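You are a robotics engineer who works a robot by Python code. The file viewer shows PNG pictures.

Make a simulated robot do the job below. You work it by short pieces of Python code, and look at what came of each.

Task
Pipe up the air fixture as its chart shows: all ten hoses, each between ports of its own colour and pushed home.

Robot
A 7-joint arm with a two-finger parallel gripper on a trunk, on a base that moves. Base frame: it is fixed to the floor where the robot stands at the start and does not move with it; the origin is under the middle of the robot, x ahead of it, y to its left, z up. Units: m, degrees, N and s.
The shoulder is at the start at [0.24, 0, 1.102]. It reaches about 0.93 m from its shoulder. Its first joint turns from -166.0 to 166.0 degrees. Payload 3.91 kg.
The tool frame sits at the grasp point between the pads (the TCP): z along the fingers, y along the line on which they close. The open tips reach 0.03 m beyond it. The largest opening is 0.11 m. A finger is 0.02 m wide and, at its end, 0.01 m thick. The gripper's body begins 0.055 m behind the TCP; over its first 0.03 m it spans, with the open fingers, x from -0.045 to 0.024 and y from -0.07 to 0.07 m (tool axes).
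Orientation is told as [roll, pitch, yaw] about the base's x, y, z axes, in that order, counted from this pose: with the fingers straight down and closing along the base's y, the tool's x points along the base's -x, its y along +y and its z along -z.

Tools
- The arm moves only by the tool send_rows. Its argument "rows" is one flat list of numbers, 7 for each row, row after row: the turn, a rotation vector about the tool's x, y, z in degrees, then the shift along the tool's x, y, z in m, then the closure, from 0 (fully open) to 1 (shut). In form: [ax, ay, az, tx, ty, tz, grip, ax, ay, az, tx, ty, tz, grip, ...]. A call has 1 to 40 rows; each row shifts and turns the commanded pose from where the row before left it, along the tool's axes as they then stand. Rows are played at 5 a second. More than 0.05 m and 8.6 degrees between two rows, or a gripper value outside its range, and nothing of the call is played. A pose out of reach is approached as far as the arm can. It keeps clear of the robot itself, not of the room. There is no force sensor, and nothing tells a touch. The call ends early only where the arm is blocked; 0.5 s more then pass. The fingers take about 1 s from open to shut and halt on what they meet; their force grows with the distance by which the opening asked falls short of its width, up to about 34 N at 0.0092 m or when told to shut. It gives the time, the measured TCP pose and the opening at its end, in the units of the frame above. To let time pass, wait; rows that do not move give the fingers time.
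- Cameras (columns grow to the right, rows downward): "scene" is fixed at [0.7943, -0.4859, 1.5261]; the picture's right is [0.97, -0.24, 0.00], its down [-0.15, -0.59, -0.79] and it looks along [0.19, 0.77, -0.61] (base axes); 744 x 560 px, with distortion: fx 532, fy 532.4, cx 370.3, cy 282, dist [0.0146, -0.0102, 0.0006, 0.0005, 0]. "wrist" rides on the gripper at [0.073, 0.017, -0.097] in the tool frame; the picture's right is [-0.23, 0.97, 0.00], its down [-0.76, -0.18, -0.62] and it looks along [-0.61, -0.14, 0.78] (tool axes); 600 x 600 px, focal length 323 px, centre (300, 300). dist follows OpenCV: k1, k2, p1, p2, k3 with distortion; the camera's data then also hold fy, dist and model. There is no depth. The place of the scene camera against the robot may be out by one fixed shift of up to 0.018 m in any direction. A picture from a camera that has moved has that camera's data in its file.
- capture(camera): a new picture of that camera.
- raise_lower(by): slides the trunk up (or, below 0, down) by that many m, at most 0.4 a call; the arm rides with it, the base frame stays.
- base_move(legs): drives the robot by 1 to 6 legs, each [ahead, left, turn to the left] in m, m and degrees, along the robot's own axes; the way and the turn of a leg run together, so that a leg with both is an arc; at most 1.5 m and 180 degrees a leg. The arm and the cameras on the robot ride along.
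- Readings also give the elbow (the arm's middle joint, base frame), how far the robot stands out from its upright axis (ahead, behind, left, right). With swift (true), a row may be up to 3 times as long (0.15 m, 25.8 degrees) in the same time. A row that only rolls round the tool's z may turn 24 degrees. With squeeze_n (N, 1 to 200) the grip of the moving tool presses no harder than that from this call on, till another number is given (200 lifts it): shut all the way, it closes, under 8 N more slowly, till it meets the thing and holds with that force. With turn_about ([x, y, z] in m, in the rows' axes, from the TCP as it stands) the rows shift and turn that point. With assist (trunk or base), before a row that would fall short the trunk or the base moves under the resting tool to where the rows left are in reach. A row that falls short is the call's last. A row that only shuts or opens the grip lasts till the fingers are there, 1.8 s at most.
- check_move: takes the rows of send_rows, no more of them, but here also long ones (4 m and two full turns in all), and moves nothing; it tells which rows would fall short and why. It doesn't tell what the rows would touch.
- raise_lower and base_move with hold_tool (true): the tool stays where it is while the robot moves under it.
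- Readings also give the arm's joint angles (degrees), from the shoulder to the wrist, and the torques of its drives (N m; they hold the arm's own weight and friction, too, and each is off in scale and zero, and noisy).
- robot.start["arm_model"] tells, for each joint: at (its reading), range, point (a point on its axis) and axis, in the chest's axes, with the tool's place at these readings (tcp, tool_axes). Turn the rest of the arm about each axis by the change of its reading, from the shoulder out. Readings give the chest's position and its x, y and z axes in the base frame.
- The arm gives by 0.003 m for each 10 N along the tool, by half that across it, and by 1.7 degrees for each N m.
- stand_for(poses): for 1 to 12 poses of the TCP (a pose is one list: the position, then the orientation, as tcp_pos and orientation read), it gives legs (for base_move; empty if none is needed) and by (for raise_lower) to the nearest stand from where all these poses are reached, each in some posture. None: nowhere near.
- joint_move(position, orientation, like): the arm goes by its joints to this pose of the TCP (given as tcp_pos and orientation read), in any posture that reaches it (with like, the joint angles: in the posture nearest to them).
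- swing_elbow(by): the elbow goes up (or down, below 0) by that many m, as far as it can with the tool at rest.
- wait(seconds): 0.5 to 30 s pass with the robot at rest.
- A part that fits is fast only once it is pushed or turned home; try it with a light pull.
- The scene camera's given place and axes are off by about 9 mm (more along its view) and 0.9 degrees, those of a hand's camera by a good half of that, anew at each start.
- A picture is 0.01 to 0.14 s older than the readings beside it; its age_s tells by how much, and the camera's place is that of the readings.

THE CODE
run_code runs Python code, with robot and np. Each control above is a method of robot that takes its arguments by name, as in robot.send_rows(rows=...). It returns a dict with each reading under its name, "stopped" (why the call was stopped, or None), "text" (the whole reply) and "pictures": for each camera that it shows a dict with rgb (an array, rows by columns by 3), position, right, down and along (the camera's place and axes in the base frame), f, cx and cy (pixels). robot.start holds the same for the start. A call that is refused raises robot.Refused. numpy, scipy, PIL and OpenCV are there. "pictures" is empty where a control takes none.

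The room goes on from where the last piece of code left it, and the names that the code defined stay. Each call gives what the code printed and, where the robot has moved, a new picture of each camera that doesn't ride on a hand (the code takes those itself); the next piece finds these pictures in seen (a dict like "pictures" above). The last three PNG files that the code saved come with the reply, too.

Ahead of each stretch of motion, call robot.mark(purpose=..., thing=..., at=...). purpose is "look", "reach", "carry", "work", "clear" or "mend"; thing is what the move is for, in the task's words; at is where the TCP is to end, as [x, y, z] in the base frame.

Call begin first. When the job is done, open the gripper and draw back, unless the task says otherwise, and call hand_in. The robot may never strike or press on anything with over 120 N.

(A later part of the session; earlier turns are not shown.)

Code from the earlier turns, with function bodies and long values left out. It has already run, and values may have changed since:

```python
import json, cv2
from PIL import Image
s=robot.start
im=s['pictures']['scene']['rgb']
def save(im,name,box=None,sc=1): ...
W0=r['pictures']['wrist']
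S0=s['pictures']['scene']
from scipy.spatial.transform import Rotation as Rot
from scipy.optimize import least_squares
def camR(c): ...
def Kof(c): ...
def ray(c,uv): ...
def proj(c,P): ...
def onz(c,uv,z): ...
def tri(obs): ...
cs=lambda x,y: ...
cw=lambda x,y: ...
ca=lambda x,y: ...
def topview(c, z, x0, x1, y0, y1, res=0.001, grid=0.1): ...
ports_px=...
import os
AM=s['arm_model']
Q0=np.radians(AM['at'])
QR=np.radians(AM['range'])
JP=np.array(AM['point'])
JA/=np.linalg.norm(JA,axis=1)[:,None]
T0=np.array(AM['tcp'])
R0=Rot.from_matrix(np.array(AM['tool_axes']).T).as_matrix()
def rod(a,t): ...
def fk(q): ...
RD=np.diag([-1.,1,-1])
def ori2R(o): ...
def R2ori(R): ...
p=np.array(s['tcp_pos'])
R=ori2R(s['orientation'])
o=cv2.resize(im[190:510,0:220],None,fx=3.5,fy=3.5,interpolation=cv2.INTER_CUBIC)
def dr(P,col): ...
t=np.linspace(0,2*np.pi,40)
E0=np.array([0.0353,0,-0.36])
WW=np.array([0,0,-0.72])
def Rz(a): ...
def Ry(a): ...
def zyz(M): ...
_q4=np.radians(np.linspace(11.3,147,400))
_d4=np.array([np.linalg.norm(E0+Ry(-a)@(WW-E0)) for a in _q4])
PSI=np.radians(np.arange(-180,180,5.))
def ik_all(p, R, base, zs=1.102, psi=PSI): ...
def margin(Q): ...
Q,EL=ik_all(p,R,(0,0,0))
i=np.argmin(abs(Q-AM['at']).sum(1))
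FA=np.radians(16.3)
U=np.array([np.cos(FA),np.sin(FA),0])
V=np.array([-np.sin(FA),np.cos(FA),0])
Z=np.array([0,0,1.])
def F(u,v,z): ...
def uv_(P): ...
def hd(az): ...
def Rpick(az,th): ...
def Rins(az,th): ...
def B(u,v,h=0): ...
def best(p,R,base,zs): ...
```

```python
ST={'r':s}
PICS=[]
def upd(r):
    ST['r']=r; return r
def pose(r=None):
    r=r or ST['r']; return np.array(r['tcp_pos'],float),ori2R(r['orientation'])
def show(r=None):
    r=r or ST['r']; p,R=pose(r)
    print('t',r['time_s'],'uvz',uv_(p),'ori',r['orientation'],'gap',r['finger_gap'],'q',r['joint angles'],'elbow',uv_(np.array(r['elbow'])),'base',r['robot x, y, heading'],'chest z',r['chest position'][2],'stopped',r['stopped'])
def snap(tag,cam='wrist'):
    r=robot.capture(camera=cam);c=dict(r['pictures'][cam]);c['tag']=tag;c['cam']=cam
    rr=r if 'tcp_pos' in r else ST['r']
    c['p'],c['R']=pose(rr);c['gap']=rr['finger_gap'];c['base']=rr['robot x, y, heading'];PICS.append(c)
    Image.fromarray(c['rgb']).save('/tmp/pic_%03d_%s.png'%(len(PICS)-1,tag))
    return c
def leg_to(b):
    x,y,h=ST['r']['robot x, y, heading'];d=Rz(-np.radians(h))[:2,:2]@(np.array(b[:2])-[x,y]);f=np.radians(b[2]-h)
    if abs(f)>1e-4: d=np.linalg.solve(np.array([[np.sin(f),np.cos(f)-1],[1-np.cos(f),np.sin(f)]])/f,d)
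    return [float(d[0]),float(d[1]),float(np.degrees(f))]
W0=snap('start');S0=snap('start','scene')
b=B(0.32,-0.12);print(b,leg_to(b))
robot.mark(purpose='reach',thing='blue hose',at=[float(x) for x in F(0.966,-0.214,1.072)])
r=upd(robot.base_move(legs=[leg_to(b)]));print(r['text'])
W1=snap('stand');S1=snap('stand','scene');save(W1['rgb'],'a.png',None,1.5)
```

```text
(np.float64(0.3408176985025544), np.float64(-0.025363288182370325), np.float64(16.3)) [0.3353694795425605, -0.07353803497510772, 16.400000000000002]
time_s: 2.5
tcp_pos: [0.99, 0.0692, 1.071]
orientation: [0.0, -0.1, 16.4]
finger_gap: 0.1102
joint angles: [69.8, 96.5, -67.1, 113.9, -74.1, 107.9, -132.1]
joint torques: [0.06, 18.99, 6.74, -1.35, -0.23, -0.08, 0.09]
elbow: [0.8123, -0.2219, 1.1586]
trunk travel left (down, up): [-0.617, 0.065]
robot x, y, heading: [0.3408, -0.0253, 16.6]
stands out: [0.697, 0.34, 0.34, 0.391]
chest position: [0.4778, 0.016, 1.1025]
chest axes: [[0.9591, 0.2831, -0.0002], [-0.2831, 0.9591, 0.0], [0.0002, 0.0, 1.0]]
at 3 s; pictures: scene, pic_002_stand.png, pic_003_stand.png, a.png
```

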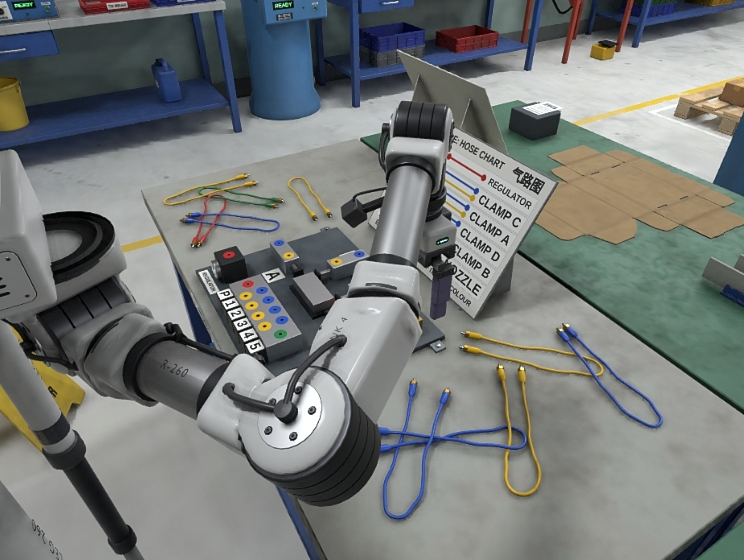

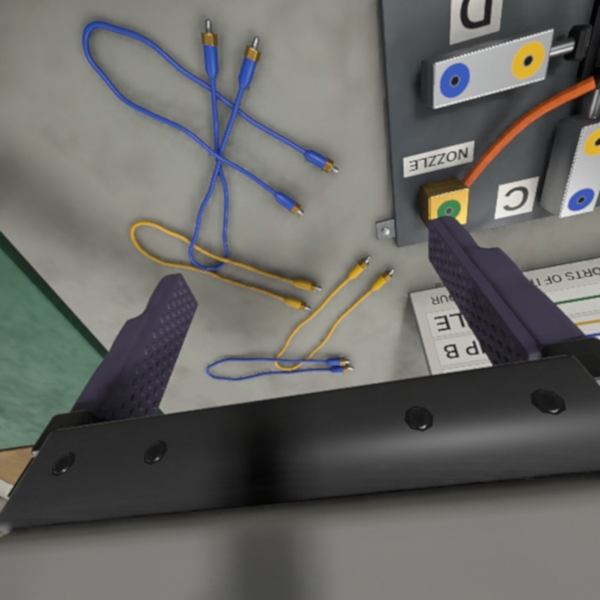

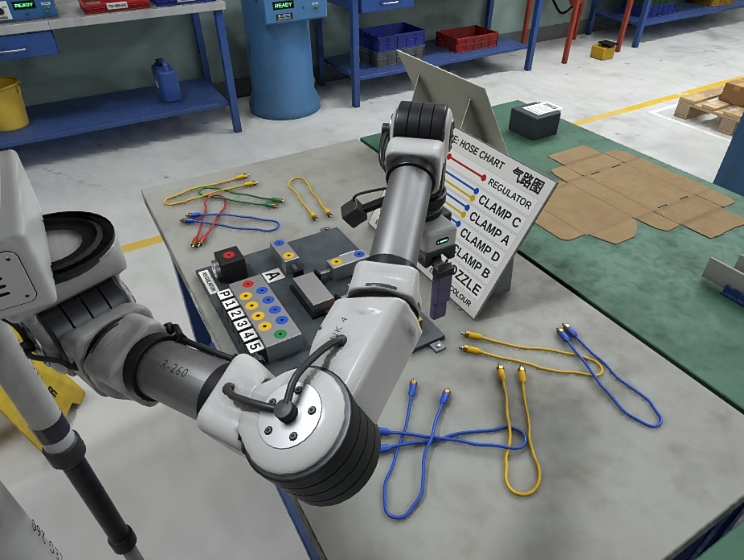

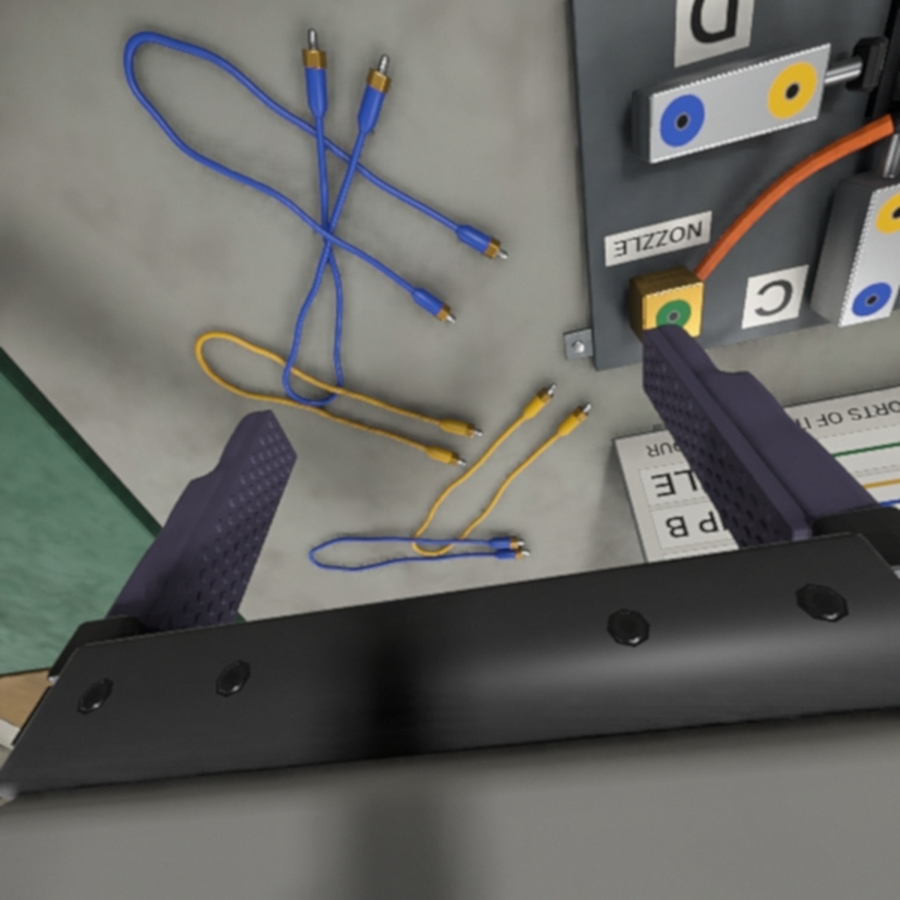

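```python
import pickle
def snap(tag,cam='wrist'):
    r=robot.capture(camera=cam);c=dict(r['pictures'][cam]);c['tag']=tag;c['cam']=cam
    rr=r if 'tcp_pos' in r else ST['r']
    c['p'],c['R']=pose(rr);c['gap']=rr['finger_gap'];c['base']=rr['robot x, y, heading'];c['i']=len(PICS);PICS.append(c)
    return c
for i,c in enumerate(PICS): c['i']=i
from scipy.interpolate import PchipInterpolator,CubicSpline
from scipy.spatial.transform import RotationSpline,Slerp
def path(way,dl=0.04,da=8.0,ease=True):
    # way: list of (p,R,gap); smooth path through all, resampled to rows
    P=np.array([w[0] for w in way]);Rs=Rot.from_matrix(np.array([w[1] for w in way]));G=np.array([w[2] for w in way])
    seg=[max(np.linalg.norm(P[i+1]-P[i])/dl,np.degrees((Rs[i].inv()*Rs[i+1]).magnitude())/da,0.3) for i in range(len(way)-1)]
    t=np.r_[0,np.cumsum(seg)];tt=np.linspace(0,t[-1],600)
    if len(way)>2:
        PP=PchipInterpolator(t,np.array([uv_(p) for p in P]))(tt);PP=PP@np.array([U,V,Z]);RR=RotationSpline(t,Rs)(tt)
    else:
        PP=P[0]+np.outer(tt/t[-1],P[1]-P[0]);RR=Slerp(t,Rs)(tt)
    GG=np.interp(tt,t,G)
    ds=np.maximum(np.linalg.norm(np.diff(PP,axis=0),axis=1)/dl,np.degrees((RR[:-1].inv()*RR[1:]).magnitude())/da)+1e-9
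    S=np.r_[0,np.cumsum(ds)];n=max(1,int(np.ceil(S[-1]+(1.0 if ease and S[-1]>2 else 0))))
    w=np.ones(n)
    if ease and n>3: w[0]=w[-1]=0.5
    ss=np.cumsum(w)/w.sum()*S[-1];ti=np.interp(ss,S,tt);sl=Slerp(tt,RR)
    return [(np.array([np.interp(x,tt,PP[:,k]) for k in range(3)]),sl(min(x,tt[-1])).as_matrix(),float(np.interp(x,tt,GG))) for x in ti]
def rows_of(start,ps):
    p,R=start[:2];rows=[]
    for p2,R2,g in ps:
        rows+=list(np.degrees(Rot.from_matrix(R.T@R2).as_rotvec()))+list(R.T@(p2-p))+[float(np.clip(1-g/0.11,0,1))];p,R=p2,R2
    return [float(x) for x in rows]
def cur(): p,R=pose(); return (p,R,ST.get('g',0.11))
def cmd(): return ST.get('cmd') or cur()
def zs_now(): return ST['r']['chest position'][2]
def sim(ps,q=None,base=None,zs=None,verbose=True):
    # greedy follow with margin preference
    q=np.array(ST['r']['joint angles'] if q is None else q,float);base=base or ST['r']['robot x, y, heading'];zs=zs or zs_now()
    psi=np.radians(np.arange(-180,180,2.));mm=99;ez=9
    for k,(p,R,g) in enumerate(ps):
        Q,EL=ik_all(p,R,base,zs,psi)
        if len(Q)==0: print('no ik at',k,'of',len(ps));return None
        d=np.linalg.norm(Q-q,axis=1);cost=d**2/100+60/(margin(Q)+3)+np.maximum(0,1.0-EL[:,2])*100
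        i=np.argmin(cost)
        if d[i]>70: print('jump at',k,'of',len(ps),q.round(),Q[i].round());return None
        q=Q[i];mm=min(mm,margin(q));ez=min(ez,EL[i,2])
    if verbose: print('sim ok n',len(ps),'q',q.round(),'min margin',round(mm),'min elbow z',round(ez,2))
    return q
def chk(ps,start=None):
    r=robot.check_move(rows=rows_of(start or cmd(),ps[:40]));return r['text']
def play(ps,**kw):
    out=None
    for k in range(0,len(ps),40):
        part=ps[k:k+40];out=upd(robot.send_rows(rows=rows_of(cmd(),part),**kw))
        ST['g']=part[-1][2]
        if out['stopped']:
            ST['cmd']=None;print('STOPPED',out['text']);return out
        ST['cmd']=part[-1]
    return out
def err():
    p,R=pose();c=cmd();return uv_(p-c[0])*1000,np.degrees(Rot.from_matrix(c[1].T@R).as_rotvec())
def mark(purpose,thing,at): robot.mark(purpose=purpose,thing=thing,at=[round(float(x),4) for x in at])
save(W1['rgb'],'a.png',(160,0,360,230),5)
save(W1['rgb'],'b.png',(120,200,420,400),4)
save(S1['rgb'],'c.png',(320,90,500,330),4)
```

```text
at 3 s; pictures: a.png, b.png, c.png
```

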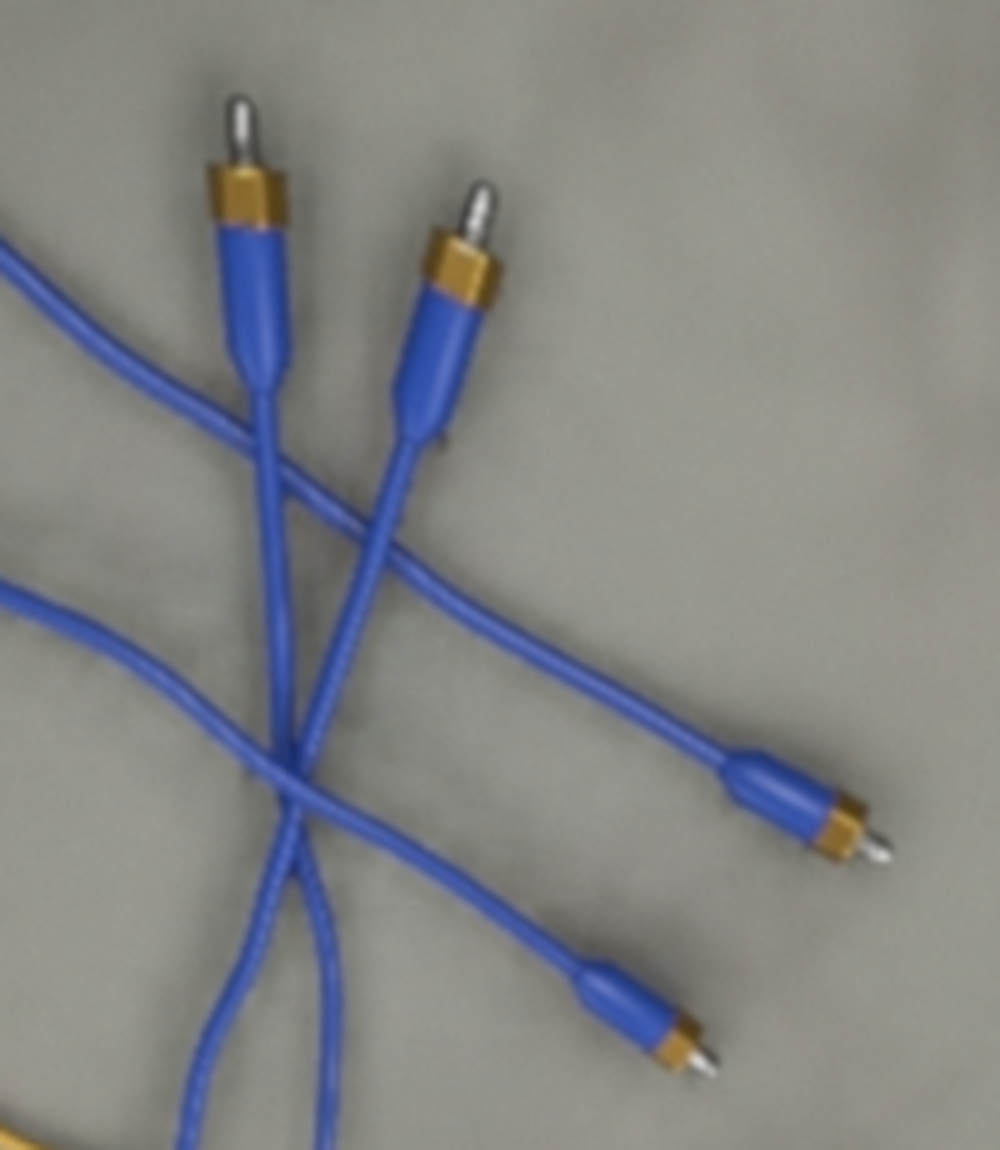

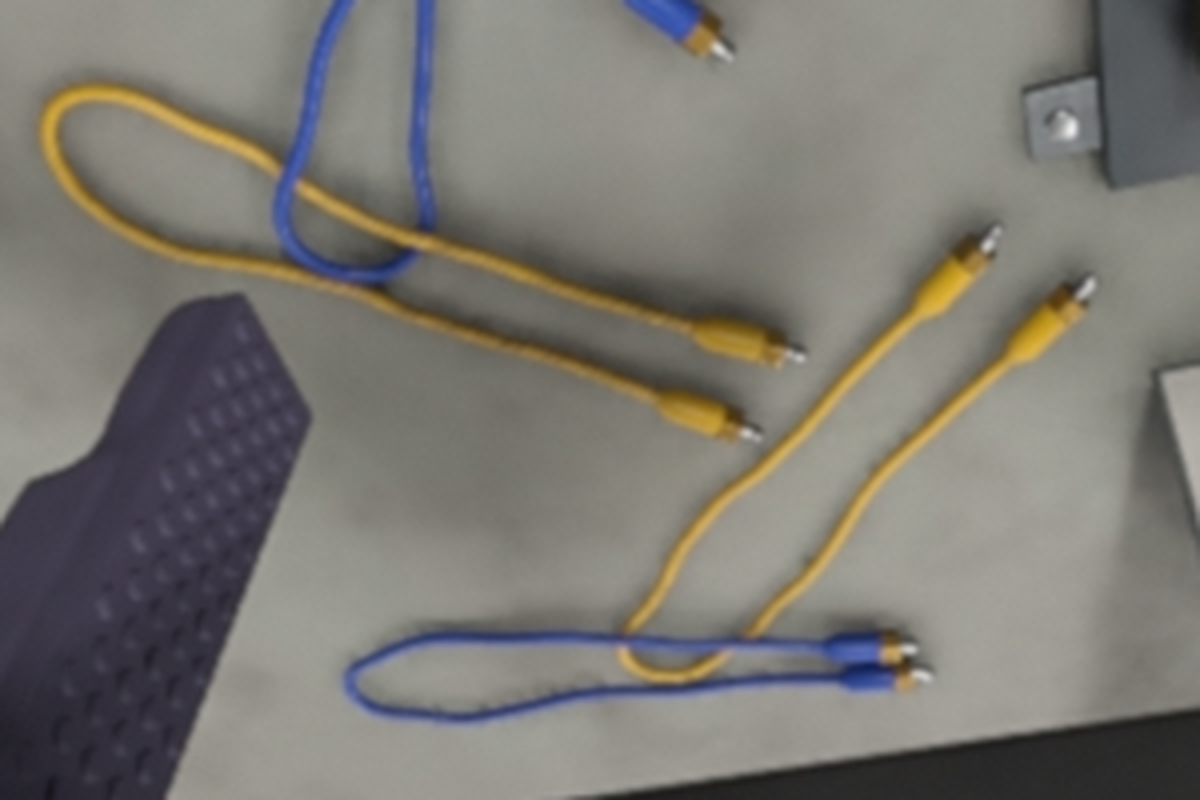

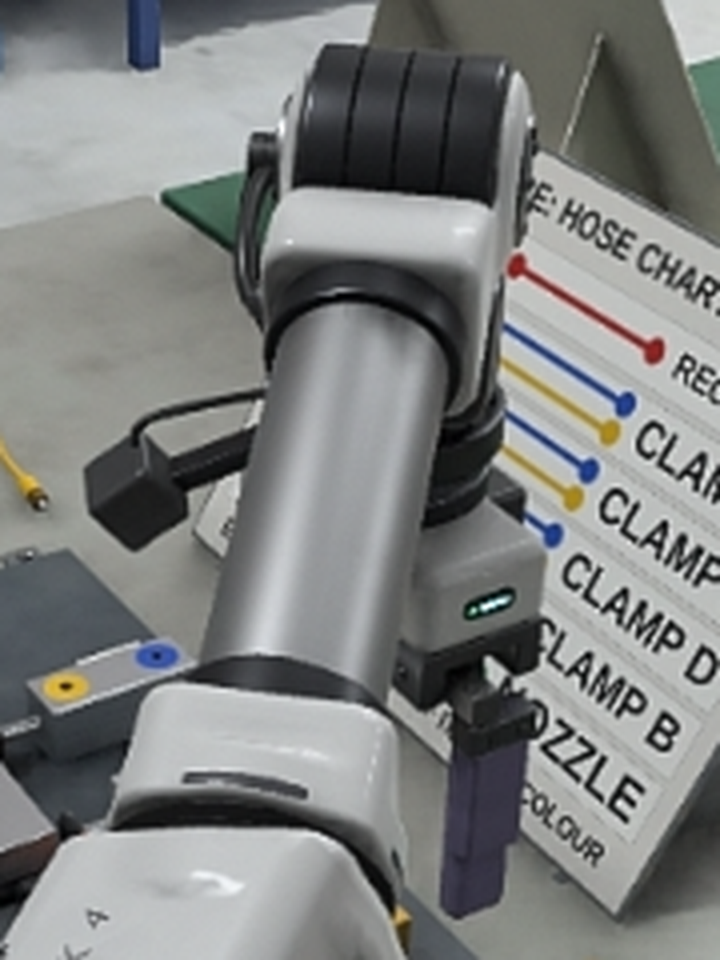

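```python
PORT={k:onz(S0,ca(*v),0.85) for k,v in ports_px.items()}
CAMP=W1['R'].T@(W1['position']-W1['p']);CAMR=W1['R'].T@camR(W1);print(CAMP,CAMR)
CAMP0=W0['R'].T@(W0['position']-W0['p']);CAMR0=W0['R'].T@camR(W0);print(CAMP0,CAMR0)
def vcam(p,R):
    M=R@CAMR;return dict(position=p+R@CAMP,right=M[:,0],down=M[:,1],along=M[:,2],f=322.9,cx=300,cy=300)
def vis(p,R):
    c=vcam(p,R);o={}
    for k,P in PORT.items():
        u=proj(c,P)
        if (P-c['position'])@c['along']>0 and 10<u[0]<590 and 10<u[1]<430-u[0]*0.14: o[k]=tuple(np.int32(u).tolist())
    return o
c5=lambda x,y:(160+x/5-.5,y/5-.5)
nut=tri([(S0,cs(387,325)),(W1,c5(678,1042))]);tail=tri([(S0,cs(370,375)),(W1,c5(580,970))]);print(uv_(nut[0]),nut[1],uv_(tail[0]),tail[1])
d=uv_(nut[0]-tail[0]);print(np.degrees(np.arctan2(d[1],d[0])))
Rg=Rpick(47,35)
w1=(F(0.97,-0.17,1.03),Rpick(110,65),0.08)
w2=(F(0.99,-0.19,0.97),Rpick(75,42),0.05)
w3=(F(1.01,-0.26,0.885),Rg,0.03)
for w in(w1,w2,w3):print(vis(*w[:2]))
ps=path([cur(),w1,w2,w3]);sim(ps);print(chk(ps))
```

```text
[ 0.0735  0.0145 -0.0973] [[-0.2256 -0.7629 -0.6059]
 [ 0.9742 -0.1763 -0.141 ]
 [ 0.0008 -0.6221  0.7831]]
[ 0.0731  0.0161 -0.0974] [[-0.2289 -0.7616 -0.6062]
 [ 0.9735 -0.1792 -0.1425]
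 [-0.0002 -0.6227  0.7825]]
[ 1.0368 -0.2352  0.827 ] [array([-1.7,  0.9]), array([-0. ,  3.1])] [ 1.0163 -0.2521  0.8255] [array([-1.5,  0.6]), array([-0. ,  2.6])]
39.40392219810311
{'Dy': (338, 45), 'Db': (326, 122), 'N': (468, 140)}
{'P': (47, 46), '1b': (70, 62), '2b': (78, 89), '3b': (88, 116), '4b': (98, 146), '1y': (41, 80), '2y': (49, 106), '3y': (57, 134), '4y': (66, 163), '5': (91, 185), 'Cy': (259, 36), 'Dy': (208, 147), 'Db': (232, 200), 'N': (360, 134)}
{'Cy': (24, 49), 'Db': (37, 202), 'N': (156, 76)}
sim ok n 20 q [ 99.  75. -96. 117. -73.  45. -42.] min margin 11 min elbow z 1.0
every row is in reach
at 3 s; pictures: scene
```

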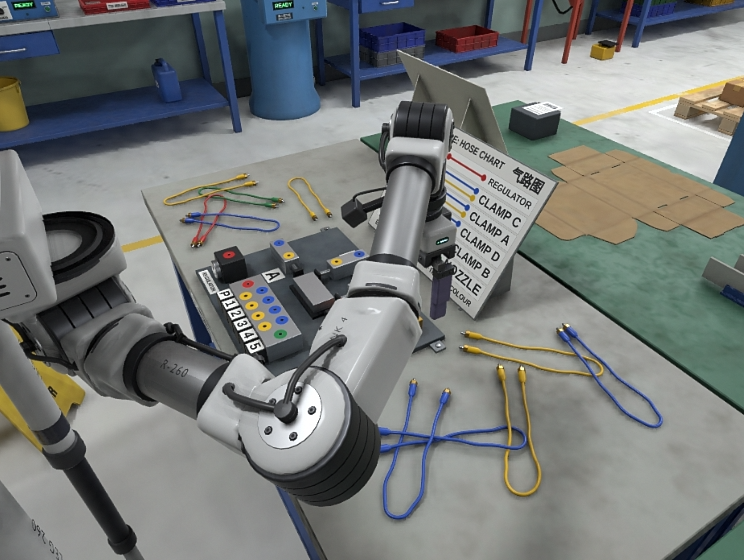

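```python
w1=(F(0.965,-0.14,1.05),Rpick(100,42),0.075)
w2=(F(0.985,-0.20,0.975),Rpick(62,35),0.05)
print(vis(*w1[:2]));print(vis(*w2[:2]))
ps=path([cur(),w1]);sim(ps);print(chk(ps))
mark('reach','blue hose',w1[0])
r=play(ps);show();print(err())
W2=snap('in1');S2=snap('in1','scene');save(W2['rgb'],'a.png',None,1.5)
print(W2['R'].T@(W2['position']-W2['p']),np.degrees(Rot.from_matrix(W2['R'].T@camR(W2)@CAMR0.T).as_rotvec()))
```

```text
{'P': (236, 53), '1b': (249, 77), '2b': (247, 103), '3b': (246, 131), '4b': (245, 159), '1y': (221, 81), '2y': (219, 107), '3y': (217, 134), '4y': (216, 162), '5': (228, 189), 'By': (406, 46), 'Bb': (462, 38), 'Cy': (408, 128), 'Cb': (467, 123), 'Dy': (329, 202), 'Db': (329, 254), 'N': (451, 250)}
{'P': (27, 144), '1b': (49, 153), '2b': (60, 173), '3b': (71, 194), '4b': (83, 217), '1y': (23, 173), '2y': (33, 193), '3y': (43, 215), '4y': (54, 238), '5': (80, 253), 'Ab': (75, 37), 'Ay': (92, 61), 'By': (174, 52), 'Bb': (214, 21), 'Cy': (216, 101), 'Cb': (261, 68), 'Dy': (186, 197), 'Db': (216, 238), 'N': (321, 159)}
sim ok n 13 q [ 77.  93. -79. 110. -40.  79. -67.] min margin 11 min elbow z 1.13
every row is in reach
t 5.9 uvz [ 0.965  -0.1403  1.0505] ori [-0.3, 47.9, -64.0] gap 0.0791 q [77.6, 96.8, -81.9, 110.3, -36.3, 76.4, -69.7] elbow [ 0.6743 -0.4604  1.1493] base [0.3413, -0.0253, 16.7] chest z 1.103 stopped None
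(array([ 0.0148, -0.2863,  0.5   ]), array([ 0.0772, -0.0995,  0.2012]))
[ 0.0736  0.0162 -0.1002] [ 0.1389  0.0359 -0.1882]
at 6 s; pictures: scene, a.png
```

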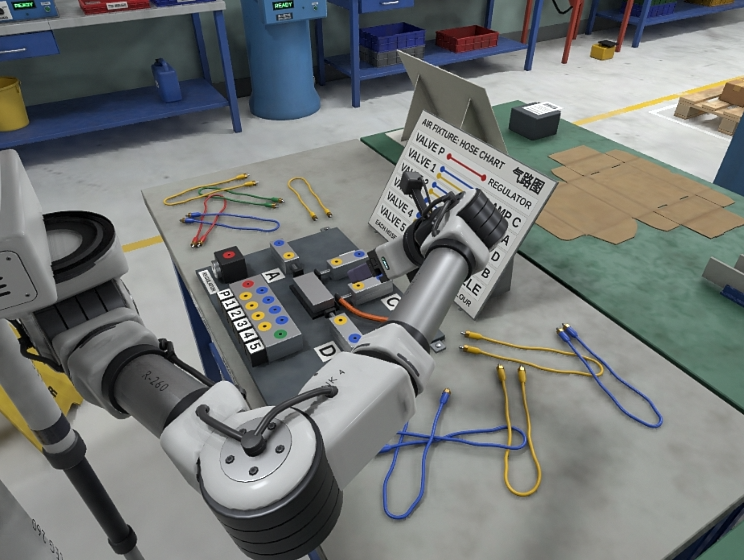

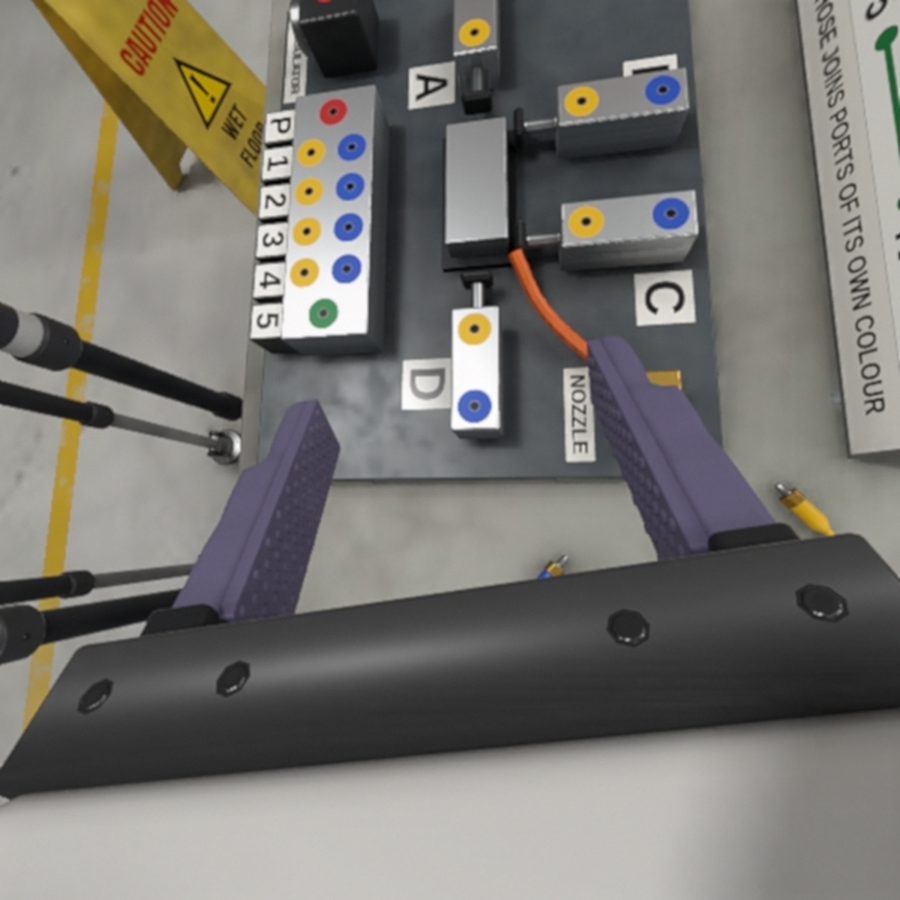

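```python
ps=path([cmd(),w2]);sim(ps)
mark('reach','blue hose',w2[0])
r=play(ps);show();print(err())
W3=snap('in2');S3=snap('in2','scene');save(W3['rgb'],'a.png',None,1.5)
for c in PICS:
    if c['cam']=='wrist': print(c['R'].T@(c['position']-c['p']),c['position']-c['p']-c['R']@[0.073,0.017,-0.097],np.degrees(Rot.from_matrix(c['R'].T@camR(c)@CAMR0.T).as_rotvec()))
```

```text
sim ok n 6 q [ 95.  91. -92. 121. -49.  46. -53.] min margin 26 min elbow z 1.11
t 7.9 uvz [ 0.9844 -0.1999  0.976 ] ori [-0.3, 54.9, -102.0] gap 0.0551 q [94.7, 93.6, -93.5, 121.7, -46.5, 44.2, -54.9] elbow [ 0.5707 -0.4834  1.1237] base [0.3413, -0.0253, 16.7] chest z 1.1034 stopped None
(array([-0.6426,  0.0883,  1.    ]), array([ 0.0544, -0.0995,  0.1725]))
[ 0.0731  0.0161 -0.0974] [-0.0001 -0.0009  0.0004] [0. 0. 0.]
[ 0.0735  0.0145 -0.0973] [ 0.0002 -0.0025  0.0003] [ 0.0424  0.0586 -0.1914]
[ 0.0736  0.0162 -0.1002] [ 0.0002 -0.0021  0.0026] [ 0.1389  0.0359 -0.1882]
[ 0.0723  0.0178 -0.0971] [ 0.0006 -0.0007 -0.0005] [ 0.0286 -0.1239 -0.1265]
at 8 s; pictures: scene, a.png
```

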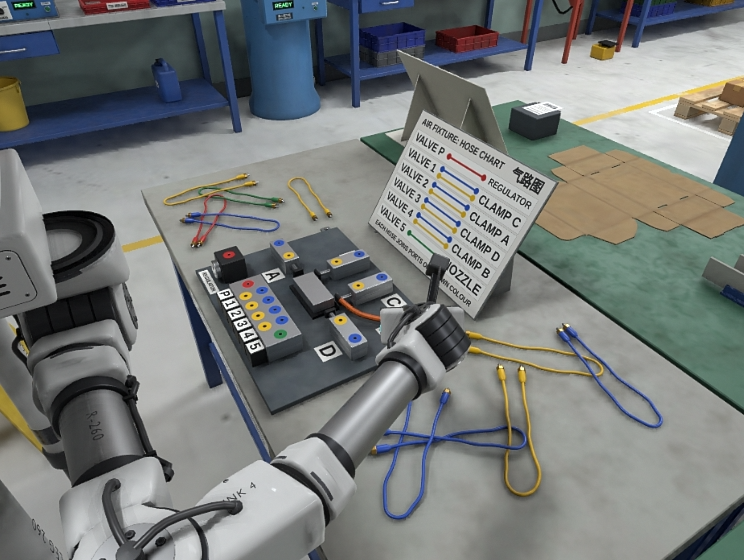

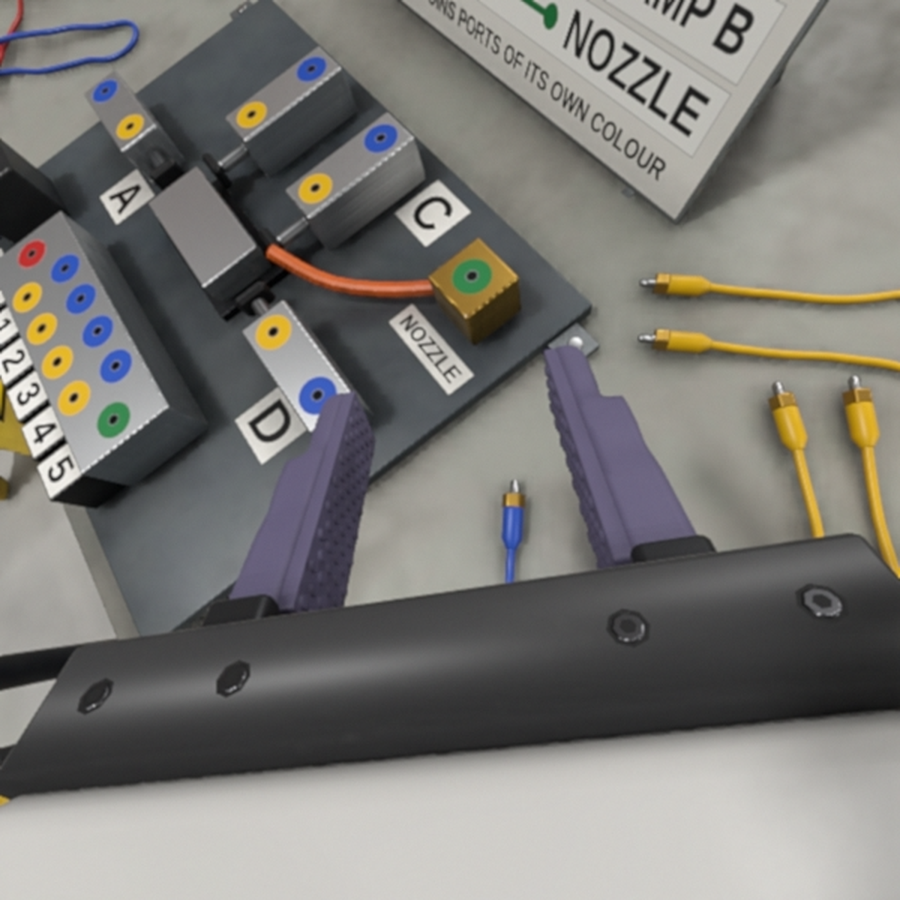

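```python
print([ (c['tag'],c['gap']) for c in PICS])
PCOL={k:('r' if k in 'PR' else 'g' if k in('5','N') else k[1]) for k in PORT}
def chroma(rgb,col):
    f=rgb.astype(np.float32);r_,g_,b_=f[...,0],f[...,1],f[...,2]
    return {'r':r_-(g_+b_)/2,'g':g_-(r_+b_)/2,'b':b_-(r_+g_)/2,'y':(r_+g_)/2-b_}[col]
def sample(c,P,img=None):
    sh=P.shape[:-1];u=proj(c,P.reshape(-1,3)).reshape(*sh,2).astype(np.float32)
    img=c['rgb'].astype(np.float32) if img is None else img
    return cv2.remap(img,u[...,0],u[...,1],cv2.INTER_LINEAR,borderValue=0)
def find_disc(c,P,col,search=0.014,rad=0.012,dbg=False):
    ch=chroma(c['rgb'],col);u=proj(c,P)
    if (P-c['position'])@c['along']<=0 or not(3<u[0]<c['rgb'].shape[1]-3 and 3<u[1]<c['rgb'].shape[0]-3): return None
    res=0.0005;g=np.arange(-(search+rad+.004),search+rad+.004,res);X,Y=np.meshgrid(g,g)
    I=sample(c,P+np.stack([X,Y,0*X],-1),ch)
    k=np.arange(-(rad+.003),rad+.003+1e-9,res);rr=np.hypot(*np.meshgrid(k,k));ker=((rr<rad)&(rr>.005))*1.0;out=((rr>rad+.001)&(rr<rad+.003))*1.0
    sc=cv2.filter2D(I,-1,(ker/ker.sum()-out/out.sum()).astype(np.float32));sc[np.hypot(X,Y)>search]=-1e9
    i=np.unravel_index(np.argmax(sc),sc.shape)
    if sc[i]<25: return None
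    C=P+[X[i],Y[i],0]
    for it in range(3):
        a=np.linspace(0,2*np.pi,72,endpoint=False);rs=np.arange(0.006,0.0175,0.0002)
        pr=sample(c,C+np.stack([np.outer(np.cos(a),rs),np.outer(np.sin(a),rs),np.zeros((72,len(rs)))],-1),ch)
        hi=np.median(pr[:,(rs>.007)&(rs<.0095)]);lo=np.median(pr[:,rs>.015]);th=(hi+lo)/2;pts=[]
        for j in range(72):
            w=np.where((pr[j,:-1]>=th)&(pr[j,1:]<th))[0]
            if len(w) and abs(pr[j,(rs>.007)&(rs<.0095)].mean()-hi)<0.3*(hi-lo) and abs(pr[j,(rs>.0145)&(rs<.016)].mean()-lo)<0.3*(hi-lo):
                m=w[np.argmin(abs(rs[w]-rad))];e=rs[m]+0.0002*(pr[j,m]-th)/(pr[j,m]-pr[j,m+1]);pts.append([e*np.cos(a[j]),e*np.sin(a[j])])
        if len(pts)<30: return None
        pts=np.array(pts);f=least_squares(lambda x:np.linalg.norm(pts-x[:2],axis=1)-x[2],[0,0,rad],loss='soft_l1',f_scale=0.0002)
        C=C+[f.x[0],f.x[1],0]
    return dict(uv=proj(c,C),C=C,r=f.x[2],n=len(pts),rms=float(np.sqrt(np.mean(f.fun**2))))
for c in (S0,W1,W2,W3):
    c['obs']={}
    for k,P in PORT.items():
        d=find_disc(c,P,PCOL[k],search=0.004 if c['cam']=='scene' else 0.024)
        if d: print(c['tag'],k,d['uv'].round(1),(uv_(d['C']-P)*1000).round(1),round(d['r']*1000,2),d['n'],round(d['rms']*1000,2));c['obs'][k]=d
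```

```text
[('start', 0.1102), ('start', 0.1102), ('stand', 0.1102), ('stand', 0.1102), ('in1', 0.0791), ('in1', 0.0791), ('in2', 0.0551), ('in2', 0.0551)]
start P [247.5 283.5] [-0.  -0.2  0. ] 12.25 72 0.34
start 1b [261.5 289.9] [-0.1 -0.6  0. ] 12.24 72 0.14
start 2b [267.9 299.4] [ 0.  -0.5  0. ] 12.2 72 0.24
start 3b [274.5 309.2] [-0.3 -0.6  0. ] 12.25 72 0.22
start 4b [281.4 319.6] [-0.3 -0.2  0. ] 12.22 72 0.16
start 1y [245.2 295.5] [ 0.4 -0.1  0. ] 12.21 72 0.22
start 2y [251.3 305.1] [-0.1 -0.4  0. ] 12.19 72 0.23
start 3y [257.6 315.3] [-0.  -0.3  0. ] 12.12 72 0.15
start 4y [264.2 325.9] [-0.2 -0.3  0. ] 12.21 72 0.14
start 5 [279.9 333.7] [0.4 0.  0. ] 12.15 72 0.16
start R [228.4 254.3] [-0.6 -1.   0. ] 12.67 72 0.3
start Ab [278.5 242.6] [-0.1 -0.5  0. ] 12.35 72 0.42
start Ay [288.3 254.9] [0.2 0.2 0. ] 12.27 72 0.46
start By [336.  261.3] [-0.5 -1.   0. ] 12.21 72 0.21
start Bb [358.8 253.6] [-0.2 -1.5  0. ] 12.3 72 0.24
start Cy [357.7 285.2] [ 0. -1.  0.] 12.19 72 0.3
start Cb [381.4 276.7] [-0.1 -0.7  0. ] 12.25 72 0.39
start Dy [340.  319.8] [-0.  -0.1  0. ] 12.15 72 0.18
start Db [354.5 337.8] [-0.3 -0.7  0. ] 12.17 72 0.15
stand Cb [580.5 199.4] [-15.5 -17.6   0. ] 11.43 72 0.09
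stand Dy [527.4  60.3] [-10.4 -16.2   0. ] 11.63 72 0.07
stand Db [454.2  80.4] [-10.  -15.5   0. ] 11.69 72 0.08
in1 2b [234.   97.7] [-17.2   9.5   0. ] 11.72 72 0.05
in1 3b [232.9 124. ] [-17.    9.9   0. ] 11.63 72 0.06
in1 4b [231.8 151. ] [-16.4  11.    0. ] 11.51 72 0.07
in1 1y [221.6  74.1] [0.2 9.3 0. ] 11.66 72 0.07
in1 2y [206.9 101.3] [-16.9   9.2   0. ] 11.61 72 0.05
in1 3y [205.5 127.2] [-16.   10.1   0. ] 11.52 72 0.07
in1 4y [204.  153.9] [-15.8  10.5   0. ] 11.41 72 0.06
in1 5 [215.1 208.4] [-14.4 -22.8   0. ] 11.26 72 0.11
in1 Cy [390.2 147.4] [-17.2 -21.    0. ] 11.56 72 0.06
in1 Cb [446.7 141.9] [-18.8 -20.3   0. ] 11.59 72 0.06
in1 Dy [315.8 218.9] [-13.8 -19.1   0. ] 11.34 72 0.06
in1 Db [315.9 270.3] [-13.4 -18.4   0. ] 11.42 72 0.06
in2 2b [ 42.9 178.5] [-17.    6.6   0. ] 11.71 72 0.05
in2 3b [ 53.4 198.7] [-16.9   7.6   0. ] 11.72 72 0.04
in2 4b [ 64.6 220.3] [-16.3   9.4   0. ] 11.7 72 0.04
in2 1y [ 20.8 168.8] [0.8 5.8 0. ] 11.6 72 0.09
in2 2y [ 17.7 197.7] [-16.2   6.4   0. ] 11.58 72 0.05
in2 3y [ 27.4 218.6] [-15.4   7.8   0. ] 11.59 72 0.06
in2 4y [ 37.7 240.9] [-15.3   8.8   0. ] 11.58 72 0.03
in2 5 [ 75.2 279.4] [-14.3 -23.3   0. ] 11.35 72 0.08
in2 Dy [181.8 220.9] [-14.9 -21.3   0. ] 11.39 72 0.05
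in2 Db [211.2 263.1] [-14.6 -19.6   0. ] 11.38 59 0.19
in2 N [314.1 183.8] [-18.8 -18.5   0. ] 11.36 72 0.06
at 8 s; pictures: none, as the robot has not moved
```

```python
W0['cmd']=None;W1['cmd']=None;W2['cmd']=w1[:2];W3['cmd']=w2[:2]
NOMP=np.array([0.073,0.017,-0.097]);NOMR=Rot.from_matrix(np.array([W['R'].T@camR(W) for W in (W0,W1,W2,W3)])).mean().as_matrix()
def toolpose(c):
    # average of the independent readings of the tool pose
    R2=camR(c)@NOMR.T;p2=c['position']-R2@NOMP
    ps=[c['p'],p2];Rs=[c['R'],R2]
    if c.get('cmd') is not None: ps.append(c['cmd'][0]);Rs.append(c['cmd'][1])
    return np.mean(ps,0),Rot.from_matrix(np.array(Rs)).mean().as_matrix()
for c in (W1,W2,W3):
    c['obs']={}
    for k,P in PORT.items():
        d=find_disc(c,P+F(-.016,-.022,0),PCOL[k],search=0.012,rad=0.0116)
        if d and d['rms']<0.00025 and d['n']>50: c['obs'][k]=d
    print(c['tag'],list(c['obs']))
def setcam(c,pos,M):
    o=dict(c);o['position']=pos;o['right'],o['down'],o['along']=M[:,0],M[:,1],M[:,2];return o
def rv(v): return Rot.from_rotvec(v).as_matrix()
GRP={k:('M' if k[0] in 'P12345' else k if k in 'RN' else 'C') for k in PORT};GN=['M','C','R','N'];KEYS=list(PORT)
def circ_pts(c,d,z=None):
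    a=np.linspace(0,2*np.pi,8,endpoint=False);return proj(c,d['C']+d['r']*np.c_[np.cos(a),np.sin(a),0*a])
for c in (S0,W1,W2,W3):
    for d in c['obs'].values(): d['ring']=circ_pts(c,d)
def rays(c,uv):
    p=cv2.undistortPoints(np.array(uv,float).reshape(-1,1,2),Kof(c),np.array(c.get('dist',np.zeros(5)),float))[:,0]
    return np.c_[p,np.ones(len(p))]
def BA(views,x0=None,extra=None):
    nv=len(views);TP=[toolpose(c) for c in views]
    for c in [S0]+views:
        for d in c['obs'].values(): d['rays']=rays(c,d['ring']);d['cray']=rays(c,d['uv'])[0]
    def unpack(x):
        sc=(S0['position']+x[0:3],rv(x[3:6])@camR(S0));mp=NOMP+x[6:9];mR=rv(x[9:12])@NOMR
        zs=dict(zip(GN,x[12:16]));rad=x[16];PP={k:np.r_[x[17+2*i:19+2*i],zs[GRP[k]]] for i,k in enumerate(KEYS)}
        cams=[];dp=x[57:].reshape(nv,6)
        for (p,R),e in zip(TP,dp): R2=rv(e[3:])@R;cams.append((p+e[:3]+R2@mp,R2@mR))
        return sc,mp,mR,PP,rad,cams,dp
    def res(x):
        sc,mp,mR,PP,rad,cams,dp=unpack(x);o=[x[0:3]/0.015,x[3:6]/np.radians(.9),x[6:9]/0.004,x[9:12]/np.radians(.5),(dp[:,:3]/0.0006).ravel(),(dp[:,3:]/np.radians(.12)).ravel()]
        for c,(pos,M) in zip([S0]+views,[sc]+cams):
            for k,d in c['obs'].items():
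                q=(PP[k]-pos)@M;o.append((q[:2]/q[2]-d['cray'][:2])*c['f']/0.15)
                if c['cam']=='wrist':
                    w=d['rays']@M.T;X=pos+w*((PP[k][2]-pos[2])/w[:,2])[:,None];X=X-X.mean(0);o.append([(np.linalg.norm(X,axis=1).mean()-rad)/0.00012])
        if extra: o.append(extra(sc,mp,mR,PP,cams))
        return np.concatenate(o)
    x=np.r_[np.zeros(12),[.85]*4,.012,np.array([PORT[k][:2] for k in KEYS]).ravel(),np.zeros(6*nv)]
    f=least_squares(res,x,x_scale=0.001,loss='soft_l1',f_scale=2);sd=np.sqrt(np.diag(np.linalg.inv(f.jac.T@f.jac)))
    print('rms',np.sqrt(np.mean(f.fun**2)));x=f.x
    print('scene',x[:3]*1000,np.degrees(x[3:6]),'sd',sd[:3]*1000);print('mount',x[6:9]*1000,np.degrees(x[9:12]),'sd',sd[6:9]*1000,np.degrees(sd[9:12]));print('z',x[12:16],sd[12:16],'rad',x[16])
    return unpack(x)
sol=BA([W1,W2,W3])
for k,P in sol[3].items(): print(k,uv_(P))
print(sol[6][:,:3]*1000,np.degrees(sol[6][:,3:]))
```

```text
stand ['Cb', 'Dy', 'Db']
in1 ['P', '1b', '2b', '3b', '4b', '1y', '2y', '3y', '4y', '5', 'Ay', 'By', 'Bb', 'Cy', 'Cb', 'Dy', 'Db']
in2 ['P', '1b', '2b', '3b', '4b', '1y', '2y', '3y', '4y', '5', 'Ab', 'Ay', 'By', 'Bb', 'Cy', 'Cb', 'Dy', 'Db', 'N']
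rms 0.6056642139781757
scene [ 4.7023 -0.2742 -5.9309] [-0.4432  0.3084  0.625 ] sd [3.2872 4.4458 4.6355]
mount [4.9576 1.205  0.6587] [ 0.006  -0.1603  0.258 ] sd [1.4579 1.1458 2.2327] [0.1904 0.1325 0.2124]
z [0.8536 0.8497 0.8475 0.8493] [    0.0033     0.0033 13968.3385     0.0041] rad 0.011577101591670047
P [0.8295 0.1635 0.8536]
1b [0.8468 0.13   0.8536]
2b [0.8471 0.0963 0.8536]
3b [0.8473 0.0625 0.8536]
4b [0.8476 0.0287 0.8536]
1y [0.8129 0.1297 0.8536]
2y [0.8132 0.096  0.8536]
3y [0.8134 0.0622 0.8536]
4y [0.8138 0.0284 0.8536]
5 [ 0.831  -0.0052  0.8536]
R [0.8297 0.2907 0.8475]
Ab [0.9409 0.2751 0.8497]
Ay [0.9414 0.2198 0.8497]
By [1.0207 0.1472 0.8497]
Bb [1.0764 0.1477 0.8497]
Cy [1.0217 0.052  0.8497]
Cb [1.0774 0.0525 0.8497]
Dy [ 0.9439 -0.0223  0.8497]
Db [ 0.9444 -0.0779  0.8497]
N [ 1.0591 -0.0765  0.8493]
[[-0.0576 -0.122   0.0673]
 [ 0.1399  0.1766 -0.3978]
 [-0.0891 -0.053   0.3317]] [[ 0.0054  0.0112  0.0117]
 [-0.0655  0.0638  0.0271]
 [-0.0067 -0.0526 -0.0438]]
at 8 s; pictures: none, as the robot has not moved
```

```python
def apply(sol):
    global SC,MP,MR,PORT,PRAD
    SC,MP,MR,PORT,PRAD=sol[0],sol[1],sol[2],dict(sol[3]),sol[4]
apply(sol)
def cal(c):
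    if c['cam']=='scene': return setcam(c,*SC)
    p,R=toolpose(c);return setcam(c,p+R@MP,R@MR)
def tcam(c=None): return setcam(c or W0,MP,MR)
def crop(c,ctr,half=50,sc=8,lines=(),pts=()):
    x0,y0=int(round(ctr[0]-half)),int(round(ctr[1]-half))
    M=np.array([[sc,0,(-x0+.5)*sc-.5],[0,sc,(-y0+.5)*sc-.5]],float)
    o=cv2.warpAffine(c['rgb'],M,(2*half*sc,2*half*sc),flags=cv2.INTER_CUBIC)
    T=lambda u:(np.atleast_2d(u)-[x0,y0]+.5)*sc-.5
    for L,col in lines: cv2.polylines(o,[np.int32(T(L)*16)],False,col,1,cv2.LINE_AA,4)
    for u,col in pts: cv2.drawMarker(o,tuple(np.int32(T(u)[0]+.5).tolist()),col,cv2.MARKER_CROSS,9,1)
    for k in range(-(-x0//10)*10,x0+2*half,10): x=int(T([k,0])[0,0]);cv2.line(o,(x,0),(x,6),(255,255,255),1);(k%20==0) and cv2.putText(o,str(k),(x-12,18),0,0.38,(255,255,255),1)
    for k in range(-(-y0//10)*10,y0+2*half,10): y=int(T([0,k])[0,1]);cv2.line(o,(0,y),(6,y),(255,255,255),1);(k%20==0) and cv2.putText(o,str(k),(8,y+4),0,0.38,(255,255,255),1)
    return o
rowsI=[]
for sg in(-1,1):
    L=[]
    for c in(W0,W2,W3):
        y=sg*c['gap']/2;tc=tcam(c)
        a=proj(tc,np.array([[.01,y,-.03],[.01,y,.03],[-.01,y,.03],[-.01,y,-.03]]));b=proj(tc,np.array([[.01,y,.03],[.01,y+sg*.01,.03],[.01,y+sg*.01,.0]]))
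        L.append(crop(c,a[1]+[0,20],40,6,[(a,(255,0,0)),(b,(0,255,0))]))
    rowsI.append(np.hstack(L))
save(np.vstack(rowsI),'a.png')
```

```text
at 8 s; pictures: a.png
```

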